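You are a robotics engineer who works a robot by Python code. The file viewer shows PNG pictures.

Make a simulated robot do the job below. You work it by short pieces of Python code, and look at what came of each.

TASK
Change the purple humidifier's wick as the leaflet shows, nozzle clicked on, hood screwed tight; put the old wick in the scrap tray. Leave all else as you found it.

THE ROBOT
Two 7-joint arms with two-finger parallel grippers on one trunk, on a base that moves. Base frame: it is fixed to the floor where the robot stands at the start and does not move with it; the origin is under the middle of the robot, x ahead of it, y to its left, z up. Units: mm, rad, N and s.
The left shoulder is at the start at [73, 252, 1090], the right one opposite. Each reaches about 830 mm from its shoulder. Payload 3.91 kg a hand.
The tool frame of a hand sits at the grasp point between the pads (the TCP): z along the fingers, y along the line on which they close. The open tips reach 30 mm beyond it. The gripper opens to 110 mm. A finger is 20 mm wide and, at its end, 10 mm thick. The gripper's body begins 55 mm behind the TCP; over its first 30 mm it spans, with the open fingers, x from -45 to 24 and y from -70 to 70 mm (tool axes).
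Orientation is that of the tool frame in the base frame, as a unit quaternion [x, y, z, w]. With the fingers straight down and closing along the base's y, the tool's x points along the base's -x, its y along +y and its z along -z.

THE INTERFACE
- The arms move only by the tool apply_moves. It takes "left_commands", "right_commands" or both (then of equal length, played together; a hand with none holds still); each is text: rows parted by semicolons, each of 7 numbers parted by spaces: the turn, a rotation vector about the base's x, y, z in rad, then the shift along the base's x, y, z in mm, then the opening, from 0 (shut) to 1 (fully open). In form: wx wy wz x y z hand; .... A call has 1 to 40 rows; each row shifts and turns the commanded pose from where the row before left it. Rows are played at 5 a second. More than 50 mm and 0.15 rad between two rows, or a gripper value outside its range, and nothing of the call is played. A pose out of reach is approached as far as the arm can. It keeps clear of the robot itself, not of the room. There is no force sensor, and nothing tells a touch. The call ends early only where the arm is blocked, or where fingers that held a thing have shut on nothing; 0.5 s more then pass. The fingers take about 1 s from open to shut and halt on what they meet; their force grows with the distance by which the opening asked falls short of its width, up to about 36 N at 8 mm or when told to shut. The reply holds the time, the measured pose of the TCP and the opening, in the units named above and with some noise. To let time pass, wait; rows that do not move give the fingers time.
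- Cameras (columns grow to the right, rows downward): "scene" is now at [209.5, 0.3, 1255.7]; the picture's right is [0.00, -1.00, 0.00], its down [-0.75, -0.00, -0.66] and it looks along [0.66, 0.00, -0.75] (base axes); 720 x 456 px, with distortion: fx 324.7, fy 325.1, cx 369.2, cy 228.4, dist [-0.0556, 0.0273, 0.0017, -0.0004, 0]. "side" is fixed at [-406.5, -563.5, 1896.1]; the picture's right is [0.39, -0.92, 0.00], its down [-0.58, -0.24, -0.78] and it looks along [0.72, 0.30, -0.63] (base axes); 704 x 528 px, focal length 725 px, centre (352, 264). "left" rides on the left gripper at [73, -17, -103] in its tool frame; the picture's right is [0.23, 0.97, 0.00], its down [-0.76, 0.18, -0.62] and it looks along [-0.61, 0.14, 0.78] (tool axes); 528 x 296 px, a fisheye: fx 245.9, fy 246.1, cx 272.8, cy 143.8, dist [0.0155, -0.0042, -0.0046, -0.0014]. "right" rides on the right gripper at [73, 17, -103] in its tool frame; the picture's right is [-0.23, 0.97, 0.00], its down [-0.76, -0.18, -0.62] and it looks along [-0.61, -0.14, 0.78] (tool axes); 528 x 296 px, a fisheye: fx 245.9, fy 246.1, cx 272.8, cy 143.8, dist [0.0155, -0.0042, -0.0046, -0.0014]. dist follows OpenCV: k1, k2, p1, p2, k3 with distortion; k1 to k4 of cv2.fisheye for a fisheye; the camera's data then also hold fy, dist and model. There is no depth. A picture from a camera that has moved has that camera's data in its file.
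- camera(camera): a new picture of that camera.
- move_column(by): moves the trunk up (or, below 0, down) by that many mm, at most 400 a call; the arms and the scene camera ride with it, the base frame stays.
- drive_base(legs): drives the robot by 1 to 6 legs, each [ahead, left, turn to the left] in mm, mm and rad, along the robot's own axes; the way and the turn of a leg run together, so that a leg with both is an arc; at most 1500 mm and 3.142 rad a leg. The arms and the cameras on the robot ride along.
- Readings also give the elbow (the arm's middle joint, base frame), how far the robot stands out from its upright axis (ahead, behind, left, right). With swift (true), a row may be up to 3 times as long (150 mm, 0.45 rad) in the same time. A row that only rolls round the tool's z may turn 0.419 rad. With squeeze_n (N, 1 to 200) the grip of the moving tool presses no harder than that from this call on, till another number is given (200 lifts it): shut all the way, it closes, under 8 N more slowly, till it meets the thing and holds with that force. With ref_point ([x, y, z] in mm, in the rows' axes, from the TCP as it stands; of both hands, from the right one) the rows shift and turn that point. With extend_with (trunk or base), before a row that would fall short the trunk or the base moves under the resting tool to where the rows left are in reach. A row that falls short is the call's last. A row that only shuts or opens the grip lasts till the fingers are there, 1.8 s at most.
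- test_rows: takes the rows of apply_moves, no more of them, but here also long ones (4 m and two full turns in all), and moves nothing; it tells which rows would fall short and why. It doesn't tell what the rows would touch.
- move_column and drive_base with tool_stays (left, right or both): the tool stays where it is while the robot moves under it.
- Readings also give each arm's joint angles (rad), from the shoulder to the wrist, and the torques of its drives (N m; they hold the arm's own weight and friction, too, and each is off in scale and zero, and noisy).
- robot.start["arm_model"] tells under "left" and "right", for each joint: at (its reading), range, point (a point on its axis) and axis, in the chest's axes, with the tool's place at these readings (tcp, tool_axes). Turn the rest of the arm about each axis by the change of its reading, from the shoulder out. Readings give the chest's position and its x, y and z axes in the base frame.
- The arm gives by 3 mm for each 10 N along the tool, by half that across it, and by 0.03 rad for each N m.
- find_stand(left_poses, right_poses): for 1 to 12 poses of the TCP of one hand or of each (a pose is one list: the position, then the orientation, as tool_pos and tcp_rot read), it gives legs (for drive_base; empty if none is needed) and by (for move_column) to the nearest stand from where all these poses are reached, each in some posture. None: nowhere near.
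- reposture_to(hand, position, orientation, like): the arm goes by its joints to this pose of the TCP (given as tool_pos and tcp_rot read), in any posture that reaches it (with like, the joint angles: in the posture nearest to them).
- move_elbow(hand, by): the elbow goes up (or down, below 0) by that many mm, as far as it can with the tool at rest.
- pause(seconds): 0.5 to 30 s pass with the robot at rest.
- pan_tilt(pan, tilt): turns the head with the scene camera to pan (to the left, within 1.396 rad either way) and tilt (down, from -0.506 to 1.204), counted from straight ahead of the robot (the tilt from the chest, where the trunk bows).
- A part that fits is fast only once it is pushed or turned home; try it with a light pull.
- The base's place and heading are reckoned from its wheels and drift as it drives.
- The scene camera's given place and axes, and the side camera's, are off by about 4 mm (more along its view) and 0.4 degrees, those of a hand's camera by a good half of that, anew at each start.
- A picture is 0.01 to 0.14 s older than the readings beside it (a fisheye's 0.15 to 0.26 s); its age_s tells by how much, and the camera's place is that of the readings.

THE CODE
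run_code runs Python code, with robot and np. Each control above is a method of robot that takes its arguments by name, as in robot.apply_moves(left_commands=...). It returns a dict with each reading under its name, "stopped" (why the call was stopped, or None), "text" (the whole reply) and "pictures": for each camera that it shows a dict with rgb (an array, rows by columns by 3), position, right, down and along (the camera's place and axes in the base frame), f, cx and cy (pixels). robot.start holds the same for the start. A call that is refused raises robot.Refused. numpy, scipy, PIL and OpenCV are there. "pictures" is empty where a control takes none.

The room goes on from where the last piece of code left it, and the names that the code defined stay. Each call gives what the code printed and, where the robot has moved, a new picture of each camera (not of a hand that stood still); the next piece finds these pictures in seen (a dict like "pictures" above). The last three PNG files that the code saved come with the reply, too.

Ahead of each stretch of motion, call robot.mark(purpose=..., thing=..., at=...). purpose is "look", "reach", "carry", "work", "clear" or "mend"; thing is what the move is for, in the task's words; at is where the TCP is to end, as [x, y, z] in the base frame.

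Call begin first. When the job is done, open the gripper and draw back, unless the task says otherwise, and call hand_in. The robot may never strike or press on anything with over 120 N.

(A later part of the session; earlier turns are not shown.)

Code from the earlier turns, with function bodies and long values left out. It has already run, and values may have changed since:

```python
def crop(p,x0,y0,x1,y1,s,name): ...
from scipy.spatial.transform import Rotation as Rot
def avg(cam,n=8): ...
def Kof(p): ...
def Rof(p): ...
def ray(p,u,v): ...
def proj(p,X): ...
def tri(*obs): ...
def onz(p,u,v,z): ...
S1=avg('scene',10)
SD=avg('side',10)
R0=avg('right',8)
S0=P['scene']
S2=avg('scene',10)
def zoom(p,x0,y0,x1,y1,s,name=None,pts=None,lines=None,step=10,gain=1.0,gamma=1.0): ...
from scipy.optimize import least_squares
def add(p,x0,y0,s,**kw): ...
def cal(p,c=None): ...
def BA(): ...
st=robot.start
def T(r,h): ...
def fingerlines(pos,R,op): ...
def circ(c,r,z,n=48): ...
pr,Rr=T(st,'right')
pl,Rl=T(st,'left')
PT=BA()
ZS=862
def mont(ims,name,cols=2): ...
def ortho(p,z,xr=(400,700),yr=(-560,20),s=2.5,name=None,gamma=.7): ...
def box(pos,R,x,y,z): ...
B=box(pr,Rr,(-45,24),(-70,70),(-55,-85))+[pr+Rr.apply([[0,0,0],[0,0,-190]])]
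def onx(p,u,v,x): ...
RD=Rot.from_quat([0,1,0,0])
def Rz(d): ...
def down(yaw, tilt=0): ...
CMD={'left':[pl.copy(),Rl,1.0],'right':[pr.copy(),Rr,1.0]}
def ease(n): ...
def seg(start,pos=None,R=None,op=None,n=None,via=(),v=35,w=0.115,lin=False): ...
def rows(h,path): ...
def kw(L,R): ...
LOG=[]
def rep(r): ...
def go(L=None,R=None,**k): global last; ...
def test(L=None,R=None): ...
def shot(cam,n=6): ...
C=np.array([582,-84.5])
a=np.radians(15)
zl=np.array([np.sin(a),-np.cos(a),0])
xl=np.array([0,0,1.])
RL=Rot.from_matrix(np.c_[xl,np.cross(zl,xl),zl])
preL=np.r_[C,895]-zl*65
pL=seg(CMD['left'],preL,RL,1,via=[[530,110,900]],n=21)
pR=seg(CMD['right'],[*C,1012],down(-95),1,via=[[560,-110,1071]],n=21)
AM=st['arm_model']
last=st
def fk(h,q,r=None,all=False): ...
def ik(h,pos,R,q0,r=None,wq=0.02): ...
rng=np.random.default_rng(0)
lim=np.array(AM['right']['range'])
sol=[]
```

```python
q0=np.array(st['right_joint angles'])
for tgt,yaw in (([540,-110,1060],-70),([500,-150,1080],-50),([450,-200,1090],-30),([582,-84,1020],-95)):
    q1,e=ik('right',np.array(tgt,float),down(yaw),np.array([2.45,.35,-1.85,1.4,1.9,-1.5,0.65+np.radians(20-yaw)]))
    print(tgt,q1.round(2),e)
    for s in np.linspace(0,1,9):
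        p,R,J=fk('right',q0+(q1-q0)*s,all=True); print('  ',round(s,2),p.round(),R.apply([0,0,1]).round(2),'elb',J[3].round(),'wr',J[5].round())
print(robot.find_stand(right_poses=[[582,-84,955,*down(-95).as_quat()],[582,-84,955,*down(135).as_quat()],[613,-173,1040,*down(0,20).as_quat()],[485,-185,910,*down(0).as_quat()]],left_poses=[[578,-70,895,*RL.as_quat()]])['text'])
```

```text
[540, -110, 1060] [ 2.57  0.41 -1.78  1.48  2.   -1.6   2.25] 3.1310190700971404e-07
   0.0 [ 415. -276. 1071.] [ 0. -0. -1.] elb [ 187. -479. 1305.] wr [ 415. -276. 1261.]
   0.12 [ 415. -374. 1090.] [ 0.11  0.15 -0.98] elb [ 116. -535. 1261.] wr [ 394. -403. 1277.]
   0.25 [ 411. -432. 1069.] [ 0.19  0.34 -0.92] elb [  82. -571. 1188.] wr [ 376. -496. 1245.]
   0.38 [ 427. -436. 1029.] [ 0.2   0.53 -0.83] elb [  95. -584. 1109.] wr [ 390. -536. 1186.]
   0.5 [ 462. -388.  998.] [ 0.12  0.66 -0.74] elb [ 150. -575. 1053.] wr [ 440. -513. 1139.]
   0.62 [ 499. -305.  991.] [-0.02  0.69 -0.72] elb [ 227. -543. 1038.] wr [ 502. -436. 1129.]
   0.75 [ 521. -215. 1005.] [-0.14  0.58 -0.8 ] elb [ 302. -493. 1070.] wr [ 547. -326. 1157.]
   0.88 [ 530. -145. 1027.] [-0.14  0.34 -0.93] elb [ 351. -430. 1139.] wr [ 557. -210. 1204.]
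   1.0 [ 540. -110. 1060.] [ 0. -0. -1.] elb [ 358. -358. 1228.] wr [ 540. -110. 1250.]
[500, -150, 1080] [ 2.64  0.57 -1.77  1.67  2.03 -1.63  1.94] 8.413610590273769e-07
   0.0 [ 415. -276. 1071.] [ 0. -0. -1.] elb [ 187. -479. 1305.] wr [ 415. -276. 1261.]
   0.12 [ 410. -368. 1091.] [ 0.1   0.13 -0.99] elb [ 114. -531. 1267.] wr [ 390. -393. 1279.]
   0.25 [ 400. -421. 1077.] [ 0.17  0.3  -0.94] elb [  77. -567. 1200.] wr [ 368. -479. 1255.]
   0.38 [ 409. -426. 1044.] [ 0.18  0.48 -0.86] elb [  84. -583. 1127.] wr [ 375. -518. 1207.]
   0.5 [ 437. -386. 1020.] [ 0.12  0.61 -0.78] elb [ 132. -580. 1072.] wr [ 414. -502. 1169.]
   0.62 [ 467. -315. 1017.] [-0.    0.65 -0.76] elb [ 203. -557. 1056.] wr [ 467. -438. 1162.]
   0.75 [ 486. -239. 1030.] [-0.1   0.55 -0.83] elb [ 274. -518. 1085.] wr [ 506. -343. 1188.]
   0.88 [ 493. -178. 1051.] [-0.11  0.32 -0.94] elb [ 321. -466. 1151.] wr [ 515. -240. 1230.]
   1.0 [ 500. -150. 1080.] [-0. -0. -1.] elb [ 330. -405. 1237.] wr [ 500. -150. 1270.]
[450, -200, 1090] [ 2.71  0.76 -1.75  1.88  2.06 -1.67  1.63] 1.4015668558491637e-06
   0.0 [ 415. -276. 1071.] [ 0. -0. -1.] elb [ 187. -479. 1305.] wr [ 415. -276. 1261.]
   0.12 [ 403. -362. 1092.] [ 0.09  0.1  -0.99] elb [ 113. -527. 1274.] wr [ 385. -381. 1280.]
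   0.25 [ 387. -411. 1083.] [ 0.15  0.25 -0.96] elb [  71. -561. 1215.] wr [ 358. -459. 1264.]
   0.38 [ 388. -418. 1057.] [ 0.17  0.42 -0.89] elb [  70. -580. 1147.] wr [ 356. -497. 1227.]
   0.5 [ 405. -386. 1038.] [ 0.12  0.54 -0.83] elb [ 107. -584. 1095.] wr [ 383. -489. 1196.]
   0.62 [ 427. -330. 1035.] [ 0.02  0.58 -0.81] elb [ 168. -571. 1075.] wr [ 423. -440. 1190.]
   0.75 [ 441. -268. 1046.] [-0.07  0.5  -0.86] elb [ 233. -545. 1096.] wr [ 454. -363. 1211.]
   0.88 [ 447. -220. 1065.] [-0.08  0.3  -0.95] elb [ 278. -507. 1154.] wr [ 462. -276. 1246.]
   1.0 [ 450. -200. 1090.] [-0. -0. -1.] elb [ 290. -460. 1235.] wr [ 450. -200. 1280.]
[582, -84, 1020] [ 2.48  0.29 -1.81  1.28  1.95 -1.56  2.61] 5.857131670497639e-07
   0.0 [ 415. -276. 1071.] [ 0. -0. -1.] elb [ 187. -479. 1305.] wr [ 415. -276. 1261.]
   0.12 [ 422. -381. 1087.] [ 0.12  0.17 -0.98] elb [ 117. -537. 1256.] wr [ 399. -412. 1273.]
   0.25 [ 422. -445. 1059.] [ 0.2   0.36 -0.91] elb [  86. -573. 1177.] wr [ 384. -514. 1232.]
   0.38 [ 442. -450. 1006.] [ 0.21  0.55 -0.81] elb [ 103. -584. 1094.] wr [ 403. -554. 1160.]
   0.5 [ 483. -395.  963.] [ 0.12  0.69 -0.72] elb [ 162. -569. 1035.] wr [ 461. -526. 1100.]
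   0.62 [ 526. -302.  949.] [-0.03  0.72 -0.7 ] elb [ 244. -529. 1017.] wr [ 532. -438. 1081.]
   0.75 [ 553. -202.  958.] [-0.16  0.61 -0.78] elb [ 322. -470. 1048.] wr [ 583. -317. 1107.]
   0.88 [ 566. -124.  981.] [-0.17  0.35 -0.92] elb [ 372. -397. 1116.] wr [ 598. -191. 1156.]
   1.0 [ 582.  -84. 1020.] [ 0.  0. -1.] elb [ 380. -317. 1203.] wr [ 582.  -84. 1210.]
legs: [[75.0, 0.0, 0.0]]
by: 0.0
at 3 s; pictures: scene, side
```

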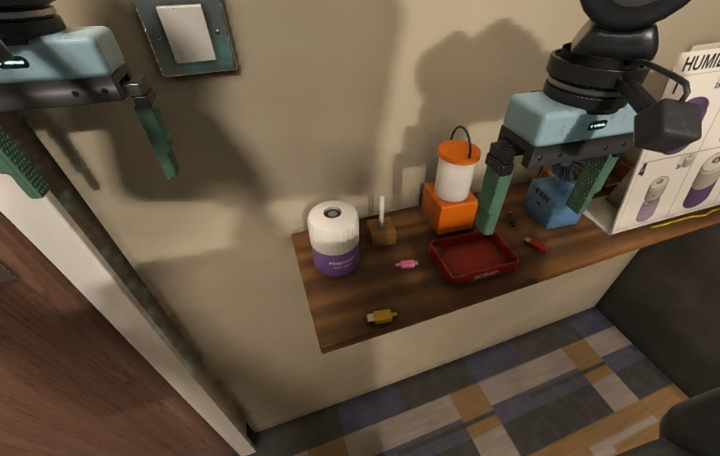

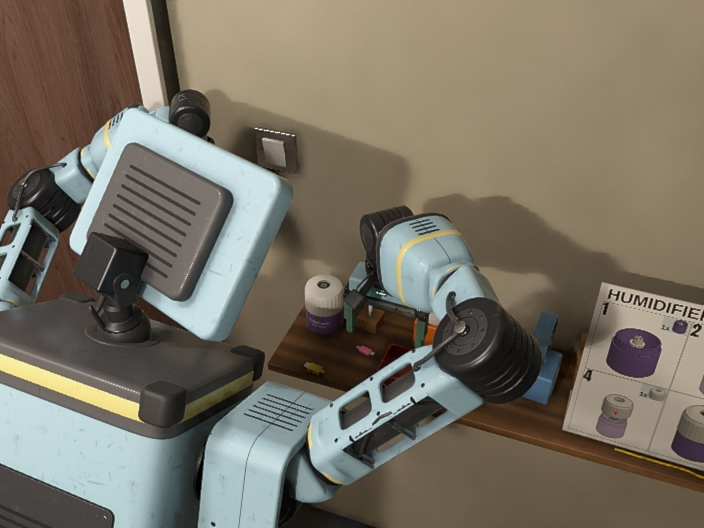

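```python
print(tri((cal(S1),370,83),(cal(SD),602,282),(cal(S2),682,52)),tri((cal(S1),390.5,226),(cal(SD),562.5,430),(cal(S2),610,235)))
for ps in ([582,-84,955,*down(-95).as_quat()],[582,-84,955,*down(135).as_quat()],[582,-84,1030,*down(135).as_quat()],[582,-84,1030,*down(0).as_quat()],[613,-173,1040,*down(0,20).as_quat()],[613,-173,950,*down(0,20).as_quat()],[485,-185,910,*down(0).as_quat()],[515,-305,910,*down(0).as_quat()]):
    print(np.round(ps,2),robot.find_stand(right_poses=[list(map(float,ps))])['text'].replace('\n',' '))
print(robot.find_stand(left_poses=[[578,-70,895,*RL.as_quat()]])['text'])
print(down(0,20).apply([0,0,1]))
test(pL+seg(pL[-1],np.r_[C,895]-zl*10))
q=np.array(st['left_joint angles'])
for s in pL[1::2]+[pL[-1]]+seg(pL[-1],np.r_[C,895]-zl*10):
    q,e=ik('left',s[0],s[1],q); J=fk('left',q,all=True)[2]; print(s[0].round(),q.round(2),round(e,1),J[3].round(),J[5].round())
```

```text
(array([ 550.2, -588.2, 1159.3]), [0.7, 0.8, 0.6]) (array([ 493. , -590.7,  861. ]), [0.4, 0.1, 0.5])
[ 5.82e+02 -8.40e+01  9.55e+02  7.40e-01  6.80e-01  0.00e+00  0.00e+00] legs: [[75.0, 0.0, 0.0]] by: 0.0
[ 5.82e+02 -8.40e+01  9.55e+02 -9.20e-01  3.80e-01  0.00e+00  0.00e+00] legs: [[75.0, 0.0, 0.0]] by: 0.0
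[ 5.82e+02 -8.40e+01  1.03e+03 -9.20e-01  3.80e-01  0.00e+00  0.00e+00] legs: [[75.0, 0.0, 0.0]] by: 0.0
[ 5.82e+02 -8.40e+01  1.03e+03  0.00e+00  1.00e+00  0.00e+00  0.00e+00] legs: [[75.0, 0.0, 0.0]] by: 0.0
[ 6.13e+02 -1.73e+02  1.04e+03  0.00e+00  9.80e-01  0.00e+00  1.70e-01] legs: [] by: 0.0
[ 6.13e+02 -1.73e+02  9.50e+02  0.00e+00  9.80e-01  0.00e+00  1.70e-01] legs: [] by: 0.0
[ 485. -185.  910.    0.    1.    0.    0.] legs: [] by: 0.0
[ 515. -305.  910.    0.    1.    0.    0.] legs: [] by: 0.0
legs: []
by: 0.0
[ 0.34202014  0.         -0.93969262]
every row is in reach
[ 547.  143. 1099.] [ 2.29  0.45 -1.24  1.38  1.76 -1.97  1.1 ] 0.0 [ 378.  371. 1156.] [ 557.  157. 1288.]
[ 545.  138. 1076.] [ 2.21  0.48 -1.21  1.39  1.83 -1.9   1.21] 0.0 [ 378.  382. 1134.] [ 568.  175. 1260.]
[ 543.  130. 1046.] [ 2.11  0.53 -1.18  1.41  1.9  -1.79  1.33] 0.0 [ 374.  396. 1104.] [ 579.  197. 1221.]
[ 542.  119. 1013.] [ 1.99  0.58 -1.14  1.45  1.97 -1.63  1.44] 0.0 [ 366.  412. 1068.] [ 585.  219. 1170.]
[542. 104. 980.] [ 1.85  0.62 -1.1   1.49  2.03 -1.45  1.55] 0.0 [ 353.  424. 1030.] [ 584.  235. 1111.]
[544.  83. 949.] [ 1.7   0.64 -1.07  1.53  2.09 -1.24  1.63] 0.0 [338. 430. 991.] [ 575.  241. 1050.]
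[547.  58. 923.] [ 1.56  0.63 -1.04  1.55  2.13 -1.03  1.69] 0.0 [324. 427. 955.] [562. 234. 993.]
[553.  30. 907.] [ 1.44  0.59 -1.01  1.57  2.16 -0.82  1.75] 0.0 [313. 415. 923.] [547. 215. 949.]
[558.   5. 898.] [ 1.36  0.53 -0.99  1.58  2.18 -0.65  1.8 ] 0.0 [304. 400. 899.] [532. 192. 918.]
[563. -15. 895.] [ 1.31  0.48 -0.98  1.58  2.18 -0.51  1.83] 0.0 [299. 385. 882.] [520. 170. 900.]
[565. -22. 895.] [ 1.29  0.46 -0.98  1.58  2.19 -0.47  1.84] 0.0 [297. 379. 877.] [516. 162. 895.]
[572. -48. 895.] [ 1.32  0.4  -1.01  1.53  2.17 -0.45  1.85] 0.0 [309. 357. 878.] [523. 135. 895.]
[579. -75. 895.] [ 1.35  0.32 -1.03  1.46  2.15 -0.43  1.85] 0.0 [320. 334. 879.] [530. 109. 895.]
at 3 s; pictures: scene, side
```

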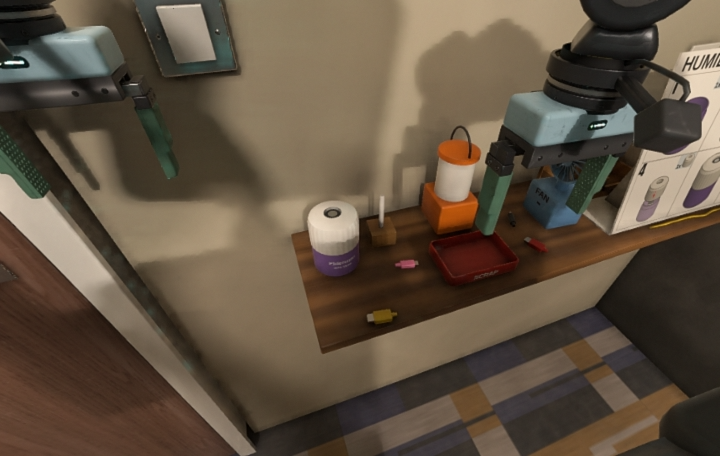

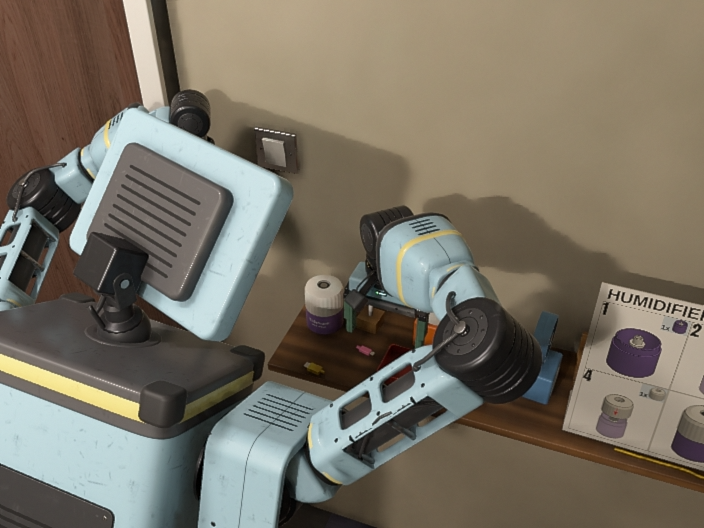

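```python
robot.mark(purpose="reach",thing="hood",at=[582,-84,955])
tg=np.array([495,-155,1085.]); q1,e=ik('right',tg,down(-50),np.array([2.45,.55,-1.6,1.65,1.85,-1.7,1.94])); print(q1.round(2))
r=robot.reposture_to(hand='right',position=list(map(float,tg)),orientation=list(map(float,down(-50).as_quat())),like=list(map(float,q1)))
last=r; CMD['right']=[tg,down(-50),1.0]; rep(r); print(r['text'])
R1=shot('right'); r1=r
pL=seg(CMD['left'],preL,RL,1,via=[[470,40,1040],[530,20,900]],n=21)
for s in pL[::2]: print(s[0].round(),(s[0]+s[1].apply([0,0,-190])).round(),(s[0]+s[1].apply([85,-20,-115])).round(),(s[0]+s[1].apply([-10,65,30])).round(),(s[0]+s[1].apply([-10,-65,30])).round())
pR=seg(CMD['right'],[*C,1012],down(-95),1,via=[[575,-90,1075]],n=21)
test(pL,pR)
test(R=[pR[-1],[np.r_[C,955],down(-95),1]]+[[np.r_[C,955],down(y),1] for y in range(-75,146,20)])
```

```text
[ 2.51  0.6  -1.56  1.68  1.94 -1.76  2.  ]
Traceback (most recent call last):
  File "code13", line 4, in <module>
    r=robot.reposture_to(hand='right',position=list(map(float,tg)),orientation=list(map(float,down(-50).as_quat())),like=list(map(float,q1)))
Refused: it found no way there; nothing moved
at 3 s; pictures: scene, side
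```

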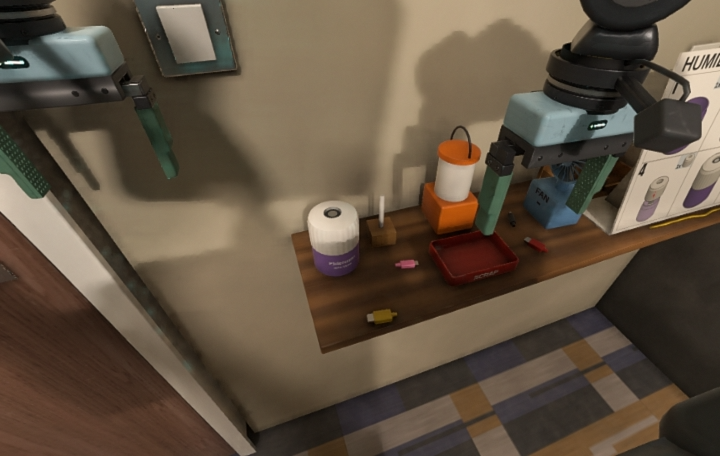

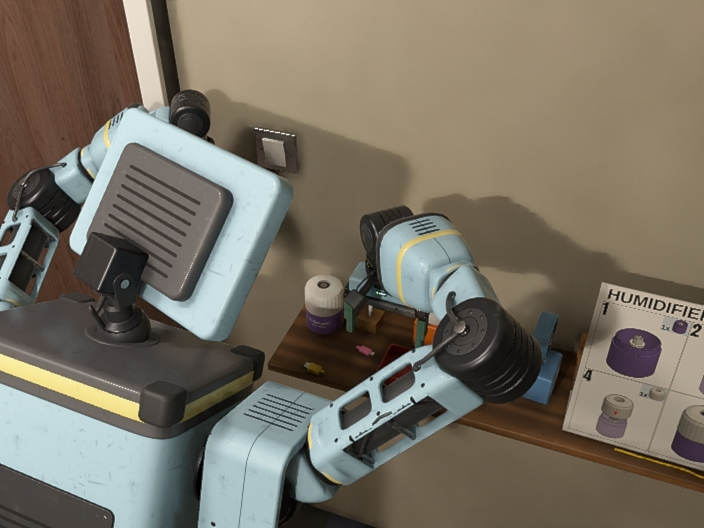

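```python
def pathinfo(q0,q1):
    Ps=np.array([fk('right',q0+(q1-q0)*s)[0] for s in np.linspace(0,1,25)]); a,b=Ps[0],Ps[-1]
    t=np.clip((Ps-a)@(b-a)/((b-a)@(b-a)),0,1); return min(a[2],b[2])-Ps[:,2].min(), np.linalg.norm(Ps-(a+t[:,None]*(b-a)),axis=1).max()
for tgt in ([495,-155,1085],[480,-170,1100],[450,-200,1090],[520,-120,1110],[550,-100,1130],[560,-100,1020]):
  for qq in ([2.2,.6,-1.3,1.65,1.7,-1.9,1.94],[2.5,.6,-1.56,1.65,1.9,-1.75,1.94],[2.7,.55,-1.85,1.65,2.1,-1.6,1.9],[2.85,.5,-2.1,1.65,2.3,-1.45,1.8]):
    q1,e=ik('right',np.array(tgt,float),down(-50),np.array(qq)); print(tgt,q1.round(2),round(e,1),np.round(pathinfo(q0,q1)))
```

```text
[495, -155, 1085] [ 2.29  0.57 -1.26  1.68  1.79 -1.96  2.06] 0.0 [ 59. 166.]
[495, -155, 1085] [ 2.51  0.6  -1.56  1.68  1.94 -1.77  2.  ] 0.0 [ 54. 159.]
[495, -155, 1085] [ 2.72  0.57 -1.85  1.68  2.09 -1.59  1.92] 0.0 [ 50. 151.]
[495, -155, 1085] [ 2.9   0.5  -2.11  1.68  2.24 -1.44  1.82] 0.0 [ 49. 143.]
[480, -170, 1100] [ 2.31  0.61 -1.24  1.73  1.83 -1.98  2.08] 0.0 [ 46. 162.]
[480, -170, 1100] [ 2.54  0.65 -1.54  1.73  1.97 -1.8   2.01] 0.0 [ 42. 156.]
[480, -170, 1100] [ 2.76  0.62 -1.84  1.73  2.11 -1.63  1.92] 0.0 [ 40. 150.]
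[480, -170, 1100] [ 2.95  0.56 -2.1   1.73  2.25 -1.47  1.82] 0.0 [ 39. 142.]
[450, -200, 1090] [ 2.3   0.74 -1.22  1.88  1.88 -1.98  2.11] 0.0 [ 41. 154.]
[450, -200, 1090] [ 2.55  0.77 -1.54  1.88  1.98 -1.79  2.04] 0.0 [ 38. 150.]
[450, -200, 1090] [ 2.79  0.75 -1.85  1.88  2.1  -1.62  1.95] 0.0 [ 36. 145.]
[450, -200, 1090] [ 2.97  0.69 -2.09  1.88  2.2  -1.49  1.86] 0.0 [ 36. 140.]
[520, -120, 1110] [ 2.34  0.42 -1.26  1.49  1.77 -1.98  2.01] 0.0 [ 58. 178.]
[520, -120, 1110] [ 2.53  0.45 -1.55  1.49  1.94 -1.8   1.96] 0.0 [ 53. 169.]
[520, -120, 1110] [ 2.71  0.43 -1.83  1.49  2.12 -1.64  1.88] 0.0 [ 50. 160.]
[520, -120, 1110] [ 2.87  0.37 -2.07  1.49  2.29 -1.5   1.78] 0.0 [ 49. 151.]
[550, -100, 1130] [ 2.38  0.3  -1.28  1.27  1.73 -2.    1.91] 0.0 [ 64. 196.]
[550, -100, 1130] [ 2.54  0.33 -1.55  1.27  1.93 -1.84  1.87] 0.0 [ 60. 185.]
[550, -100, 1130] [ 2.7   0.31 -1.82  1.27  2.12 -1.7   1.79] 0.0 [ 59. 175.]
[550, -100, 1130] [ 2.83  0.26 -2.06  1.27  2.31 -1.58  1.7 ] 0.0 [ 59. 165.]
[560, -100, 1020] [ 2.2   0.37 -1.35  1.42  1.62 -1.84  1.94] 0.0 [ 70. 195.]
[560, -100, 1020] [ 2.38  0.39 -1.63  1.42  1.82 -1.66  1.91] 0.0 [ 62. 183.]
[560, -100, 1020] [ 2.55  0.35 -1.89  1.42  2.01 -1.49  1.85] 0.0 [ 57. 171.]
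[560, -100, 1020] [ 2.7   0.29 -2.13  1.42  2.2  -1.35  1.77] 0.0 [ 53. 160.]
at 3 s; pictures: none, as the robot has not moved
```

```python
robot.mark(purpose="reach",thing="hood",at=[582,-84,955])
tg=np.array([478,-170,1103.]); q1,e=ik('right',tg,down(-50),np.array([2.62,.63,-1.65,1.73,2.03,-1.73,1.98])); print(q1.round(2),pathinfo(q0,q1))
r=robot.reposture_to(hand='right',position=list(map(float,tg)),orientation=list(map(float,down(-50).as_quat())),like=list(map(float,q1)))
last=r; CMD['right']=[tg,down(-50),1.0]; rep(r); print(r['text'])
R1=shot('right'); r1=r
pL=seg(CMD['left'],preL,RL,1,via=[[470,40,1040],[530,20,900]],n=21)
for s in pL[::2]: print(s[0].round(),(s[0]+s[1].apply([0,0,-190])).round(),(s[0]+s[1].apply([85,-20,-115])).round(),(s[0]+s[1].apply([-10,65,30])).round(),(s[0]+s[1].apply([-10,-65,30])).round())
pR=seg(CMD['right'],[*C,1012],down(-95),1,via=[[575,-90,1085]],n=21)
test(pL,pR)
test(R=[pR[-1],[np.r_[C,955],down(-95),1]]+[[np.r_[C,955],down(y),1] for y in range(-75,146,20)])
```

```text
[ 2.63  0.64 -1.65  1.73  2.02 -1.74  1.98] (np.float64(38.967489582326834), np.float64(153.67482617355884))
Traceback (most recent call last):
  File "code15", line 4, in <module>
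    r=robot.reposture_to(hand='right',position=list(map(float,tg)),orientation=list(map(float,down(-50).as_quat())),like=list(map(float,q1)))
Refused: it found no way there; nothing moved
at 3 s; pictures: scene, side
```

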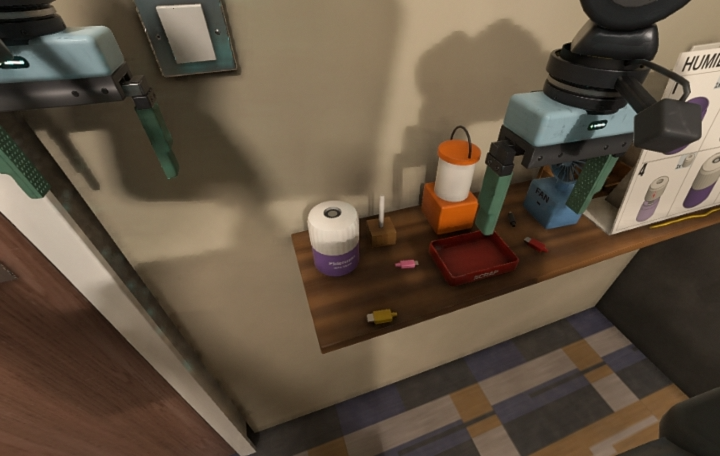

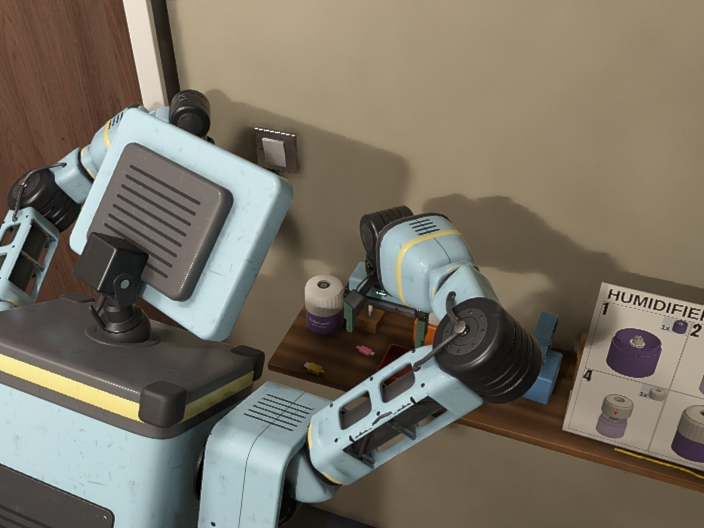

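```python
robot.mark(purpose="reach",thing="hood",at=[582,-84,955])
done=False
for tgt,yaw in (([470,-170,1150],-50),([450,-200,1110],-50),([430,-220,1110],-40),([415,-250,1100],-30),([415,-277,1085],-20),([400,-300,1100],0),([380,-330,1100],0)):
    for qq in ([2.5,.6,-1.56,1.65,1.9,-1.75,1.94],[2.7,.55,-1.8,1.65,2.1,-1.6,1.9]):
        tg=np.array(tgt,float); qq=np.array(qq); qq[6]+=np.radians(-50-yaw); q1,e=ik('right',tg,down(yaw),qq); print(tgt,q1.round(2),round(e,1),np.round(pathinfo(q0,q1)))
        try:
            r=robot.reposture_to(hand='right',position=list(map(float,tg)),orientation=list(map(float,down(yaw).as_quat())),like=list(map(float,q1)))
            done=True;break
        except robot.Refused as ex: print('   ',ex)
    if done: break
if done:
    last=r; CMD['right']=[tg,down(yaw),1.0]; rep(r); print(r['text']); R1=shot('right'); r1=r
```

```text
[470, -170, 1150] [ 2.62  0.62 -1.51  1.66  2.04 -1.88  2.  ] 0.0 [ 18. 159.]
    it found no way there; nothing moved
[470, -170, 1150] [ 2.81  0.61 -1.77  1.66  2.16 -1.73  1.91] 0.0 [ 18. 153.]
    it found no way there; nothing moved
[450, -200, 1110] [ 2.58  0.76 -1.52  1.84  2.01 -1.83  2.03] 0.0 [ 28. 151.]
t 8.9 stopped None chest [55.5, 0.7, 1099.7]
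  left [ 548.   145.6 1115. ] err [ 0.1  0.1 -0.1] rot err deg [0. 0. 0.] open 109.9 
     q [2.334, 0.431, -1.255, 1.381, 1.716, -2.011, 1.016] tq [18.18, 1.55, 4.42, -1.82, 0.0, -0.41, 0.14] elb [377.1, 364.5, 1171.2]
  right [ 450.5 -199.6 1108.5] err [ 0.5  0.4 -1.5] rot err deg [-0.2  0.2  0.1] open 109.8 
     q [2.532, 0.75, -1.47, 1.843, 1.995, -1.857, 2.04] tq [18.09, -0.85, 4.92, -2.58, 0.01, 0.19, -0.12] elb [310.4, -455.2, 1201.6]
time_s: 8.9
left_tool_pos: [548.0, 145.6, 1115.0]
left_tcp_rot: [-0.001, 1.0, 0.0, 0.0]
left_opening: 109.9
left_joint angles: [2.334, 0.431, -1.255, 1.381, 1.716, -2.011, 1.016]
left_joint torques: [18.18, 1.55, 4.42, -1.82, 0.0, -0.41, 0.14]
left_elbow: [377.1, 364.5, 1171.2]
right_tool_pos: [450.5, -199.6, 1108.5]
right_tcp_rot: [0.422, 0.907, -0.002, -0.001]
right_opening: 109.8
right_joint angles: [2.532, 0.75, -1.47, 1.843, 1.995, -1.857, 2.04]
right_joint torques: [18.09, -0.85, 4.92, -2.58, 0.01, 0.19, -0.12]
right_elbow: [310.4, -455.2, 1201.6]
trunk travel left (down, up): [-354.0, 161.0]
robot x, y, heading: [-0.9, 4.4, -0.001]
stands out: [598.0, 305.0, 442.0, 525.0]
chest position: [55.5, 0.7, 1099.7]
chest axes: [[0.8617, -0.0001, -0.5073], [0.0, 1.0, -0.0001], [0.5073, 0.0001, 0.8617]]
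head pan, tilt: [-0.3, 0.721]
at 9 s; pictures: scene, right, side
```

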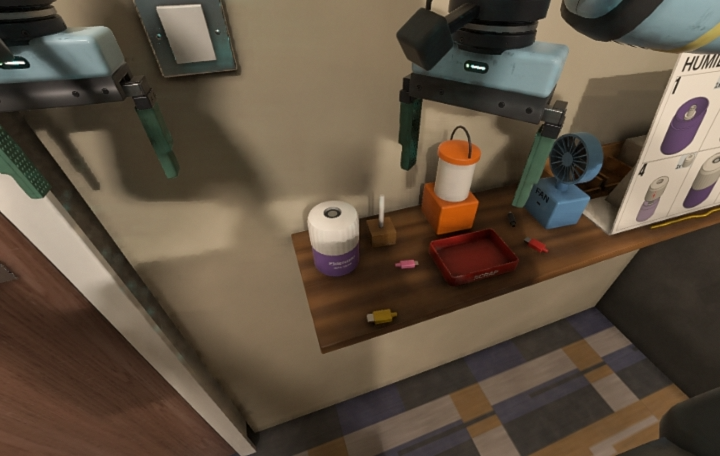

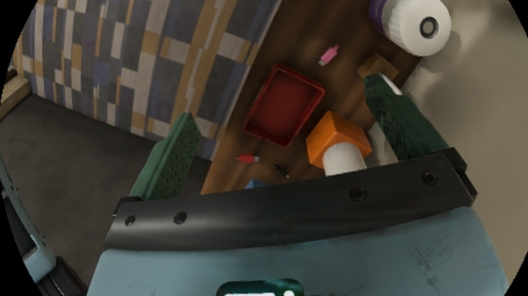

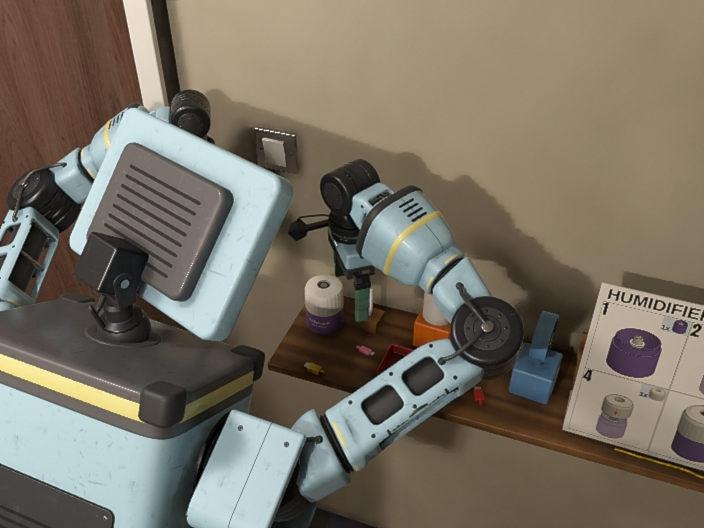

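```python
pL=seg(CMD['left'],preL,RL,1,via=[[470,40,1040],[530,20,900]],n=21)
pR=seg(CMD['right'],[*C,1012],down(-95),1,via=[[575,-100,1085]],n=21)
for s,t in zip(pL[::2],pR[::2]): print(s[0].round(),(s[0]+s[1].apply([0,0,-190])).round(),(s[0]+s[1].apply([85,-20,-115])).round(),(s[0]+s[1].apply([-10,65,30])).round(),(s[0]+s[1].apply([-10,-65,30])).round(),'Rcam',(t[0]+t[1].apply([85,20,-115])).round())
test(pL,pR)
test(R=pR+[[np.r_[C,955],down(-95),1]]+[[np.r_[C,955],down(y),1] for y in range(-75,146,20)])
SD1=shot('side'); S3=shot('scene')
zoom(R1,220,0,480,200,5,'a.png',gamma=.8)
zoom(SD1,260,190,560,420,5,'b.png',gamma=.7)
```

```text
[ 544.  141. 1112.] [ 549.  147. 1301.] [ 463.  122. 1229.] [ 551.  205. 1079.] [ 556.   75. 1083.] Rcam [ 416. -118. 1224.]
[ 535.  127. 1100.] [ 552.  152. 1288.] [ 464.  112. 1225.] [ 533.  188. 1062.] [ 551.   60. 1077.] Rcam [ 431. -108. 1222.]
[ 524.  108. 1083.] [ 554.  160. 1263.] [ 467.  102. 1215.] [ 511.  163. 1038.] [ 547.   42. 1067.] Rcam [ 452.  -94. 1218.]
[ 515.   88. 1059.] [ 555.  171. 1226.] [ 474.   94. 1198.] [ 489.  133. 1009.] [ 546.   23. 1050.] Rcam [ 476.  -77. 1213.]
[ 510.   68. 1030.] [ 553.  183. 1175.] [ 484.   92. 1170.] [471.  98. 978.] [ 551.    8. 1027.] Rcam [ 503.  -60. 1205.]
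[511.  49. 999.] [ 549.  194. 1115.] [ 497.   93. 1135.] [461.  63. 948.] [561.  -4. 999.] Rcam [ 530.  -44. 1196.]
[517.  32. 967.] [ 541.  200. 1052.] [ 511.   97. 1095.] [460.  28. 922.] [575. -11. 968.] Rcam [ 555.  -29. 1184.]
[528.  17. 938.] [532. 198. 993.] [ 525.  101. 1054.] [468.  -2. 902.] [592. -16. 937.] Rcam [ 577.  -17. 1169.]
[541.   3. 914.] [525. 190. 944.] [ 537.  103. 1019.] [481. -29. 889.] [609. -21. 911.] Rcam [ 594.   -8. 1153.]
[555. -11. 900.] [519. 176. 911.] [548. 100. 993.] [497. -51. 883.] [625. -27. 893.] Rcam [ 604.   -3. 1138.]
[565. -22. 895.] [516. 162. 895.] [555.  95. 980.] [510. -68. 885.] [636. -34. 885.] Rcam [ 609.   -2. 1127.]
every row is in reach
every row is in reach
at 9 s; pictures: scene, side, a.png, b.png
```

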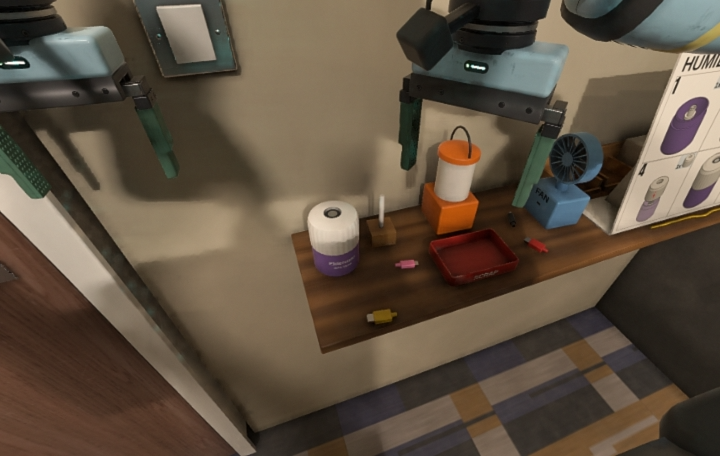

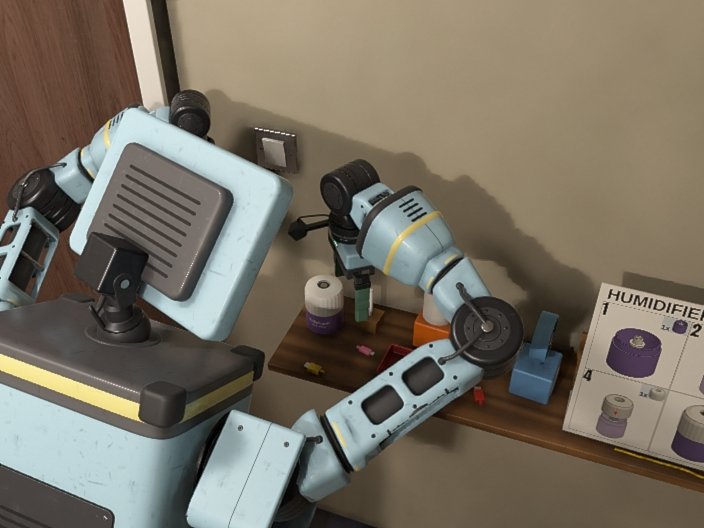

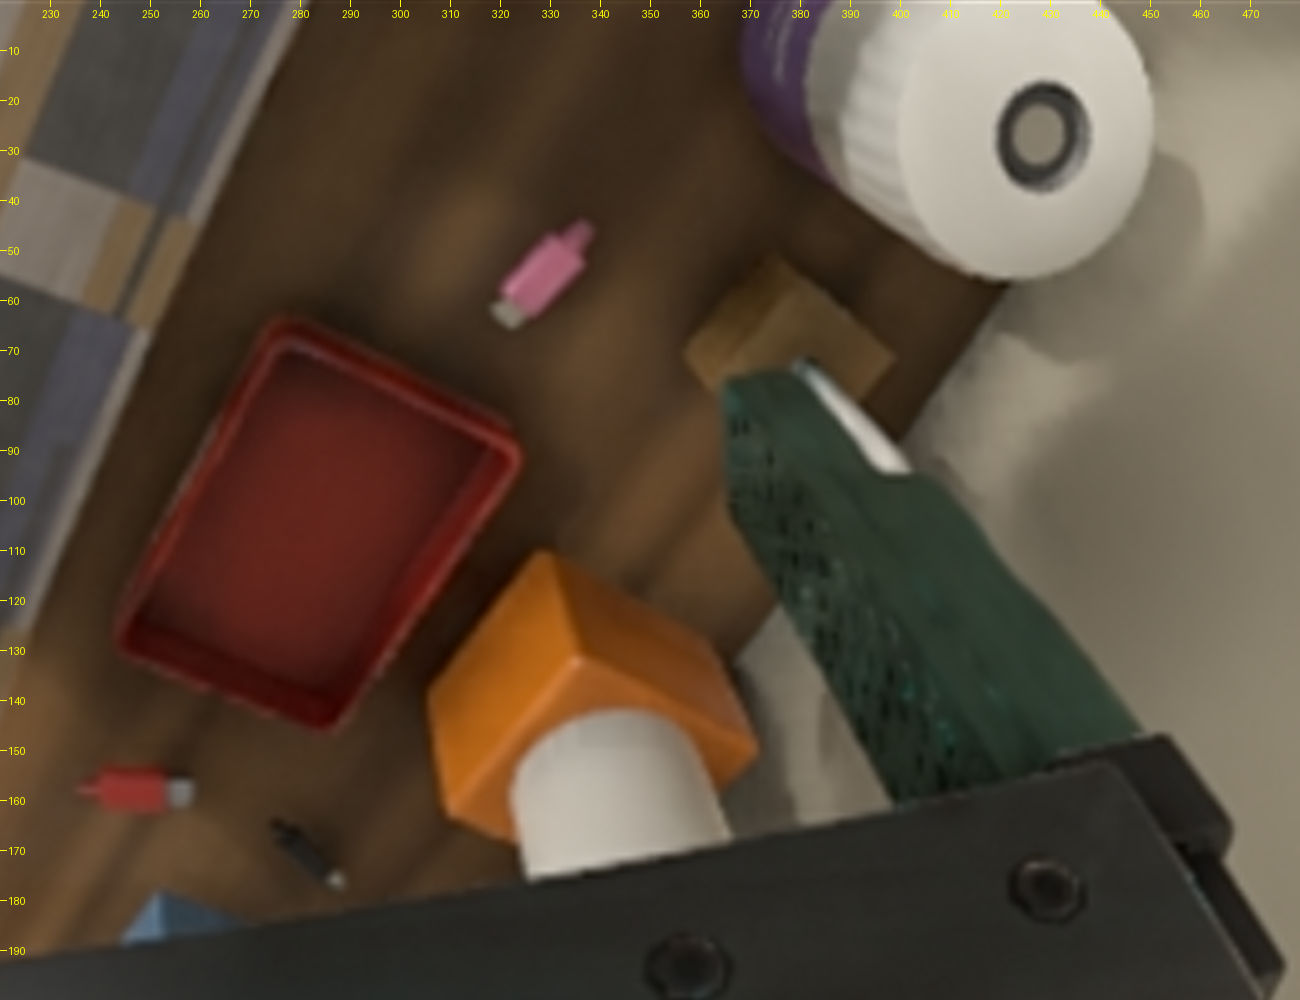

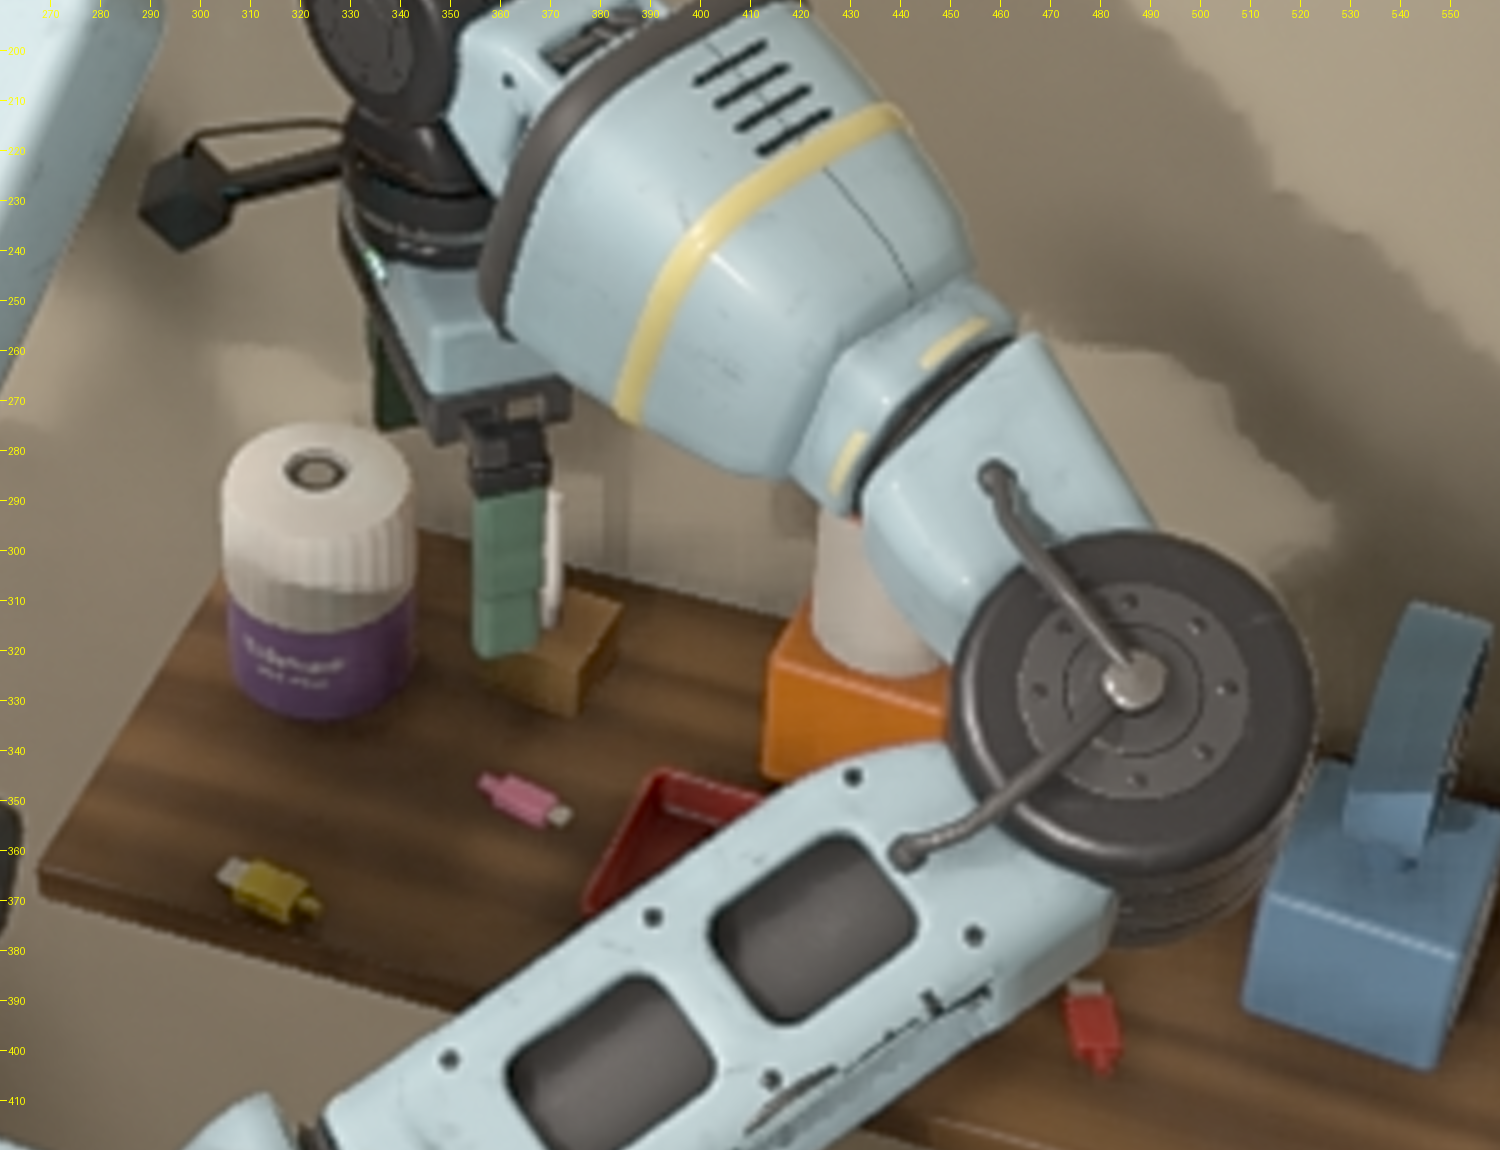

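```python
add(R1,220,0,5,hole=(1043,137),pink=(541,273),bBL=(896,357),cFR=(683,352),lan=(579,659),blk=(308,852))
add(SD1,260,190,5,wick=(554,495),lan=(779,664))
pL=seg(CMD['left'],preL,RL,1,via=[[420,40,1050],[510,10,905]],n=22)
pR=seg(CMD['right'],[*C,1012],down(-95),1,via=[[575,-100,1085]],n=22)
print(min(np.linalg.norm((s[0]+s[1].apply([0,0,-190]))[:2]-[600,247]) for s in pL))
t=robot.test_rows(**kw(pL,pR))['text']; print(t)
if t.startswith('every'):
    robot.mark(purpose="reach",thing="purple humidifier's tank and hood",at=[579,-72,895])
    r2=go(pL,pR); L2=shot('left'); R2=shot('right')
    Ls=[circ(C,37,ZS),circ(C,37.3,ZS+48),circ(C,37.3,ZS+96),circ(C,12,PT['hole'][2])]
    zoom(cal(L2),100,0,440,220,4,'a.png',lines=Ls,step=20); zoom(cal(R2),100,0,440,220,4,'b.png',lines=Ls,step=20)
```

```text
97.2899086305
every row is in reach
t 13.8 stopped None chest [55.4, 0.6, 1100.0]
  left [564.  -22.4 896.7] err [-1.2 -0.7  1.7] rot err deg [0.  0.3 0.1] open 109.9 
     q [1.316, 0.48, -1.025, 1.59, 2.244, -0.44, 1.813] tq [15.44, 1.87, 4.28, 3.49, 0.3, -0.07, 0.11] elb [300.0, 384.1, 884.4]
  right [ 582.1  -85.  1013. ] err [ 0.1 -0.5  1. ] rot err deg [ 0.   0.  -0.1] open 109.8 
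     q [2.368, 0.304, -1.655, 1.29, 1.815, -1.639, 2.642] tq [24.03, 1.13, 4.85, -1.83, 0.06, 0.17, -0.22] elb [387.4, -324.4, 1172.7]
["left joints allow a turn about the tool's z of: [5.061, -1.571]", "right joints allow a turn about the tool's z of: [0.349, -5.585]"]
at 14 s; pictures: scene, right, left, side, a.png, b.png
```

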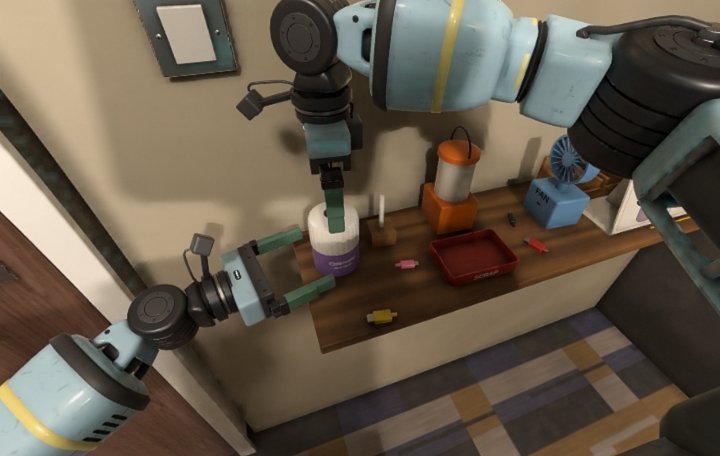

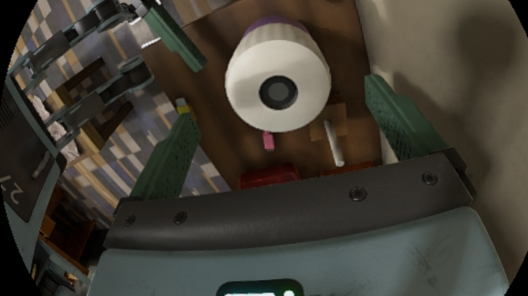

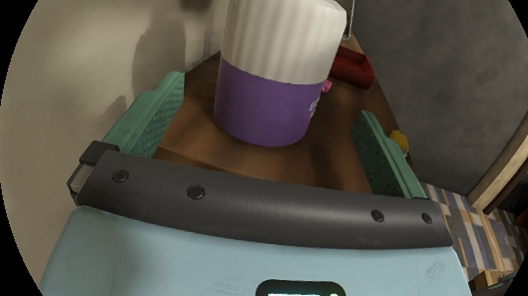

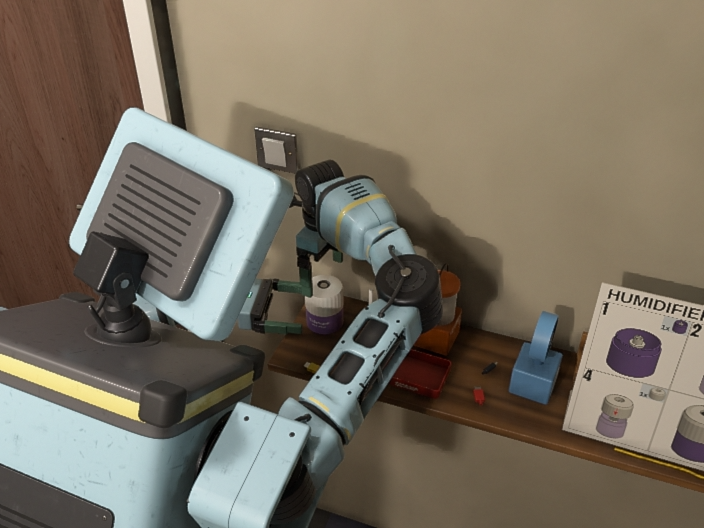

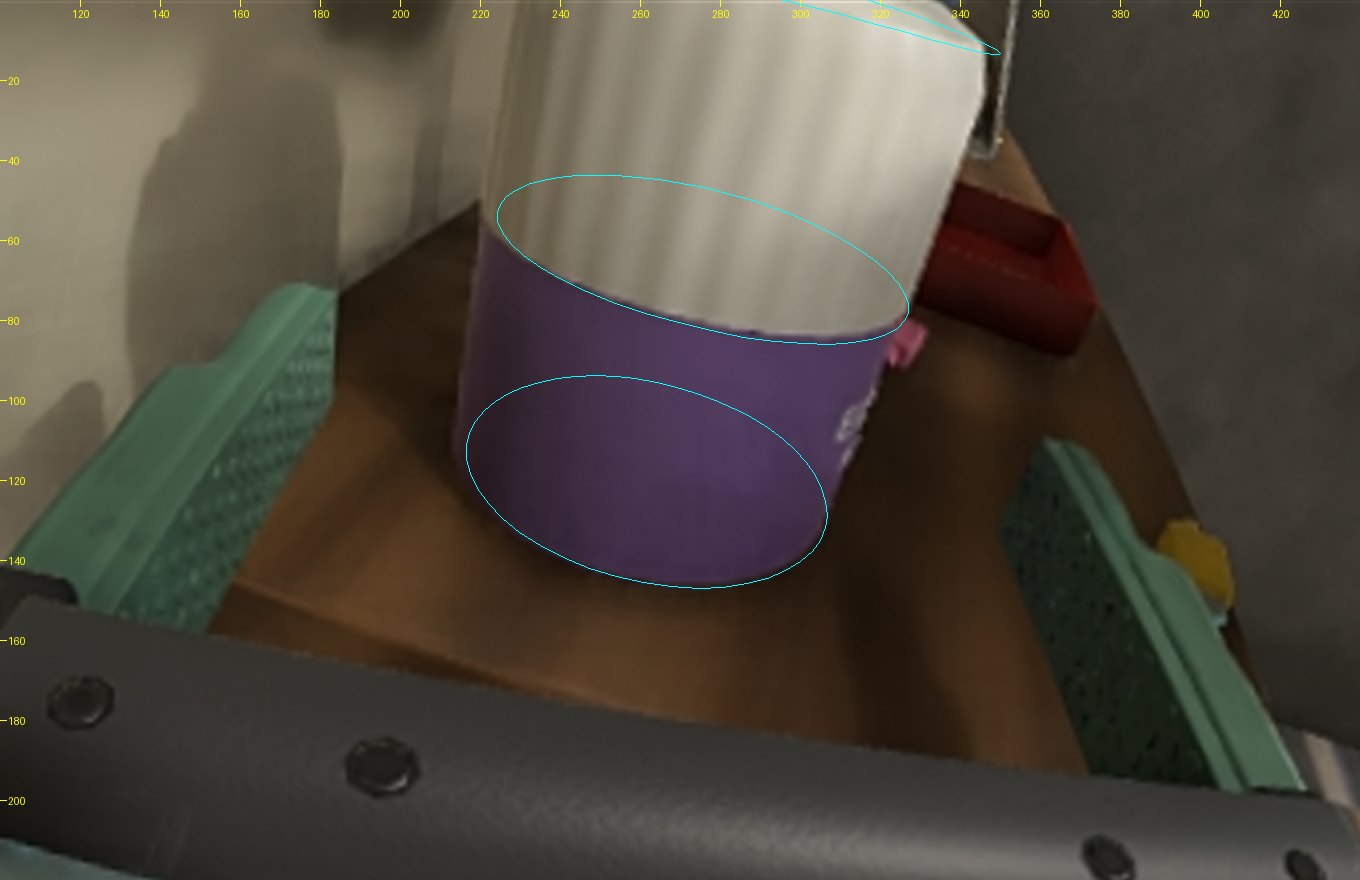

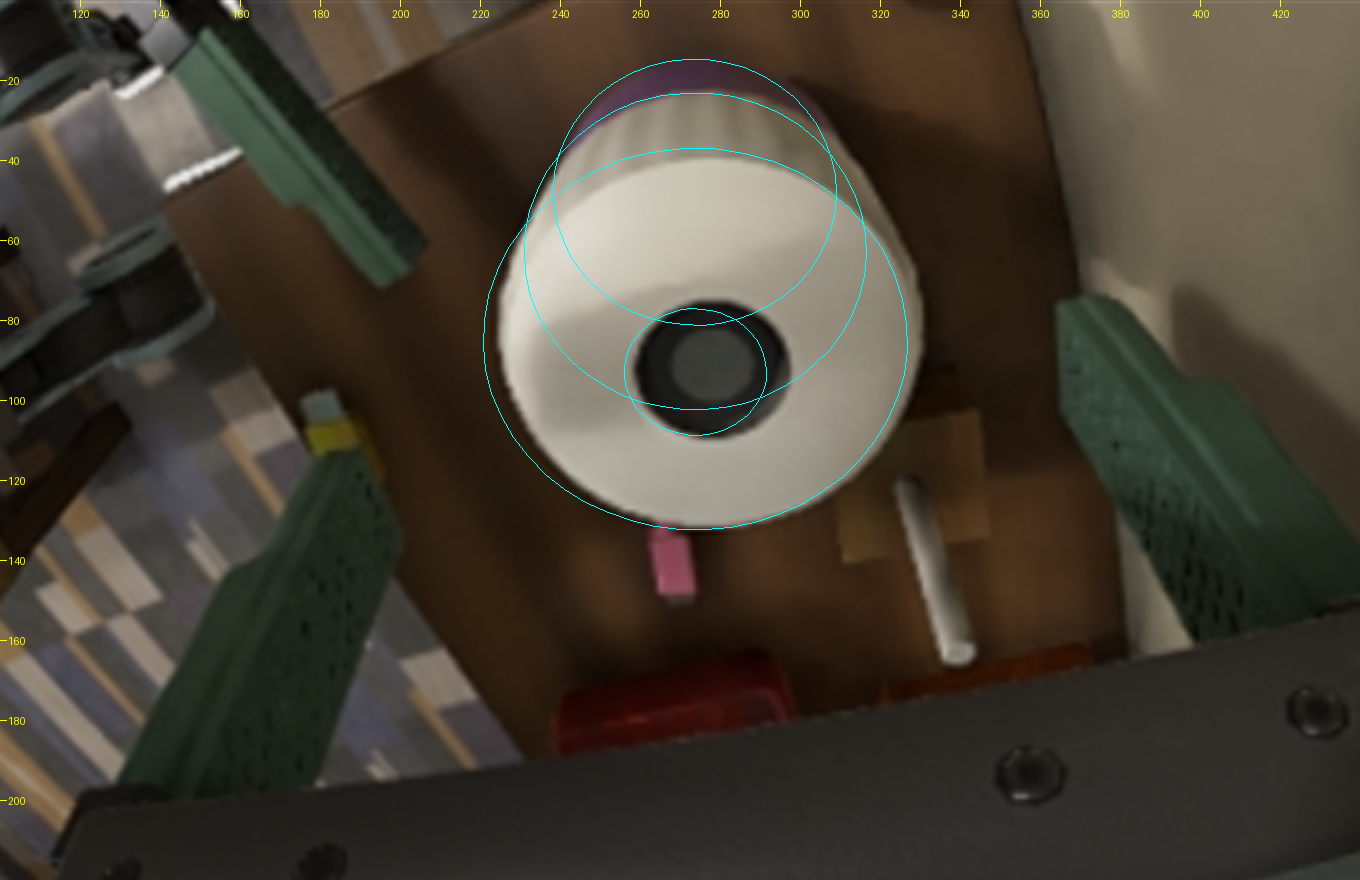

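```python
add(R2,100,0,4,hole=(713,369),wick=(958,654),bBL=(978,408),bBR=(990,538),bFR=(843,563),sFL=(163,199))
PT=BA()
S4=shot('scene');SD2=shot('side')
C=PT['hole'][:2].copy()
Ls=[circ(C,37,ZS),circ(C,37.3,ZS+48),circ(C,37.3,ZS+96),circ(C,13,PT['hole'][2])]
mont([zoom(cal(L2),190,0,370,170,4,lines=Ls,step=20), zoom(cal(R2),190,0,370,170,4,lines=Ls,step=20)],'a.png')
zoom(cal(S4),170,60,400,360,4,'b.png',lines=box(*T(r2,'right'),(-45,24),(-54,54),(-55,-85))+box(*T(r2,'left'),(-45,24),(-54,54),(-55,-85)),step=20,gamma=.7)
```

```text
scene [ 2.   2.8 -2.3] [ 0.5  -0.07  0.16]
side [-0.3  0.1 -1.8] [0.1  0.06 0.06]
left [-0.3  1.4  1.1] [-0.02 -0.07 -0.2 ]
right [-1.6 -0.1  0.6] [-0.07  0.18  0.01]
bBL [ 638.5 -154.1  886.1]
bBR [ 635.2 -197.8  886.5]
bFL [ 593.8 -151.5  888.3]
bFR [ 591.8 -195.   886.6]
blk [ 584.1 -433.6  864.8]
cFL [ 591.4 -151.   862.9]
cFR [ 590.5 -194.5  859.9]
hole [584.  -85.5 962. ]
lan [ 591.7 -277.7  921. ]
pink [ 536.1 -195.1  863.8]
sBL [676.  -18.7 854.4]
sFL [436.6 -27.9 853.6]
wick [ 614.9 -174.4  953.4]
yel [ 452.4 -122.1  864.6]
rms px 0.4921879565480431 fix [-0.1 -0.5  0.5  0.1  0.8 -0.2  1.1 -0.1 -0.3 -0.2 -0.2  0.6  0.1 -0.1
 -0.3 -0.2]
at 14 s; pictures: a.png, b.png
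```

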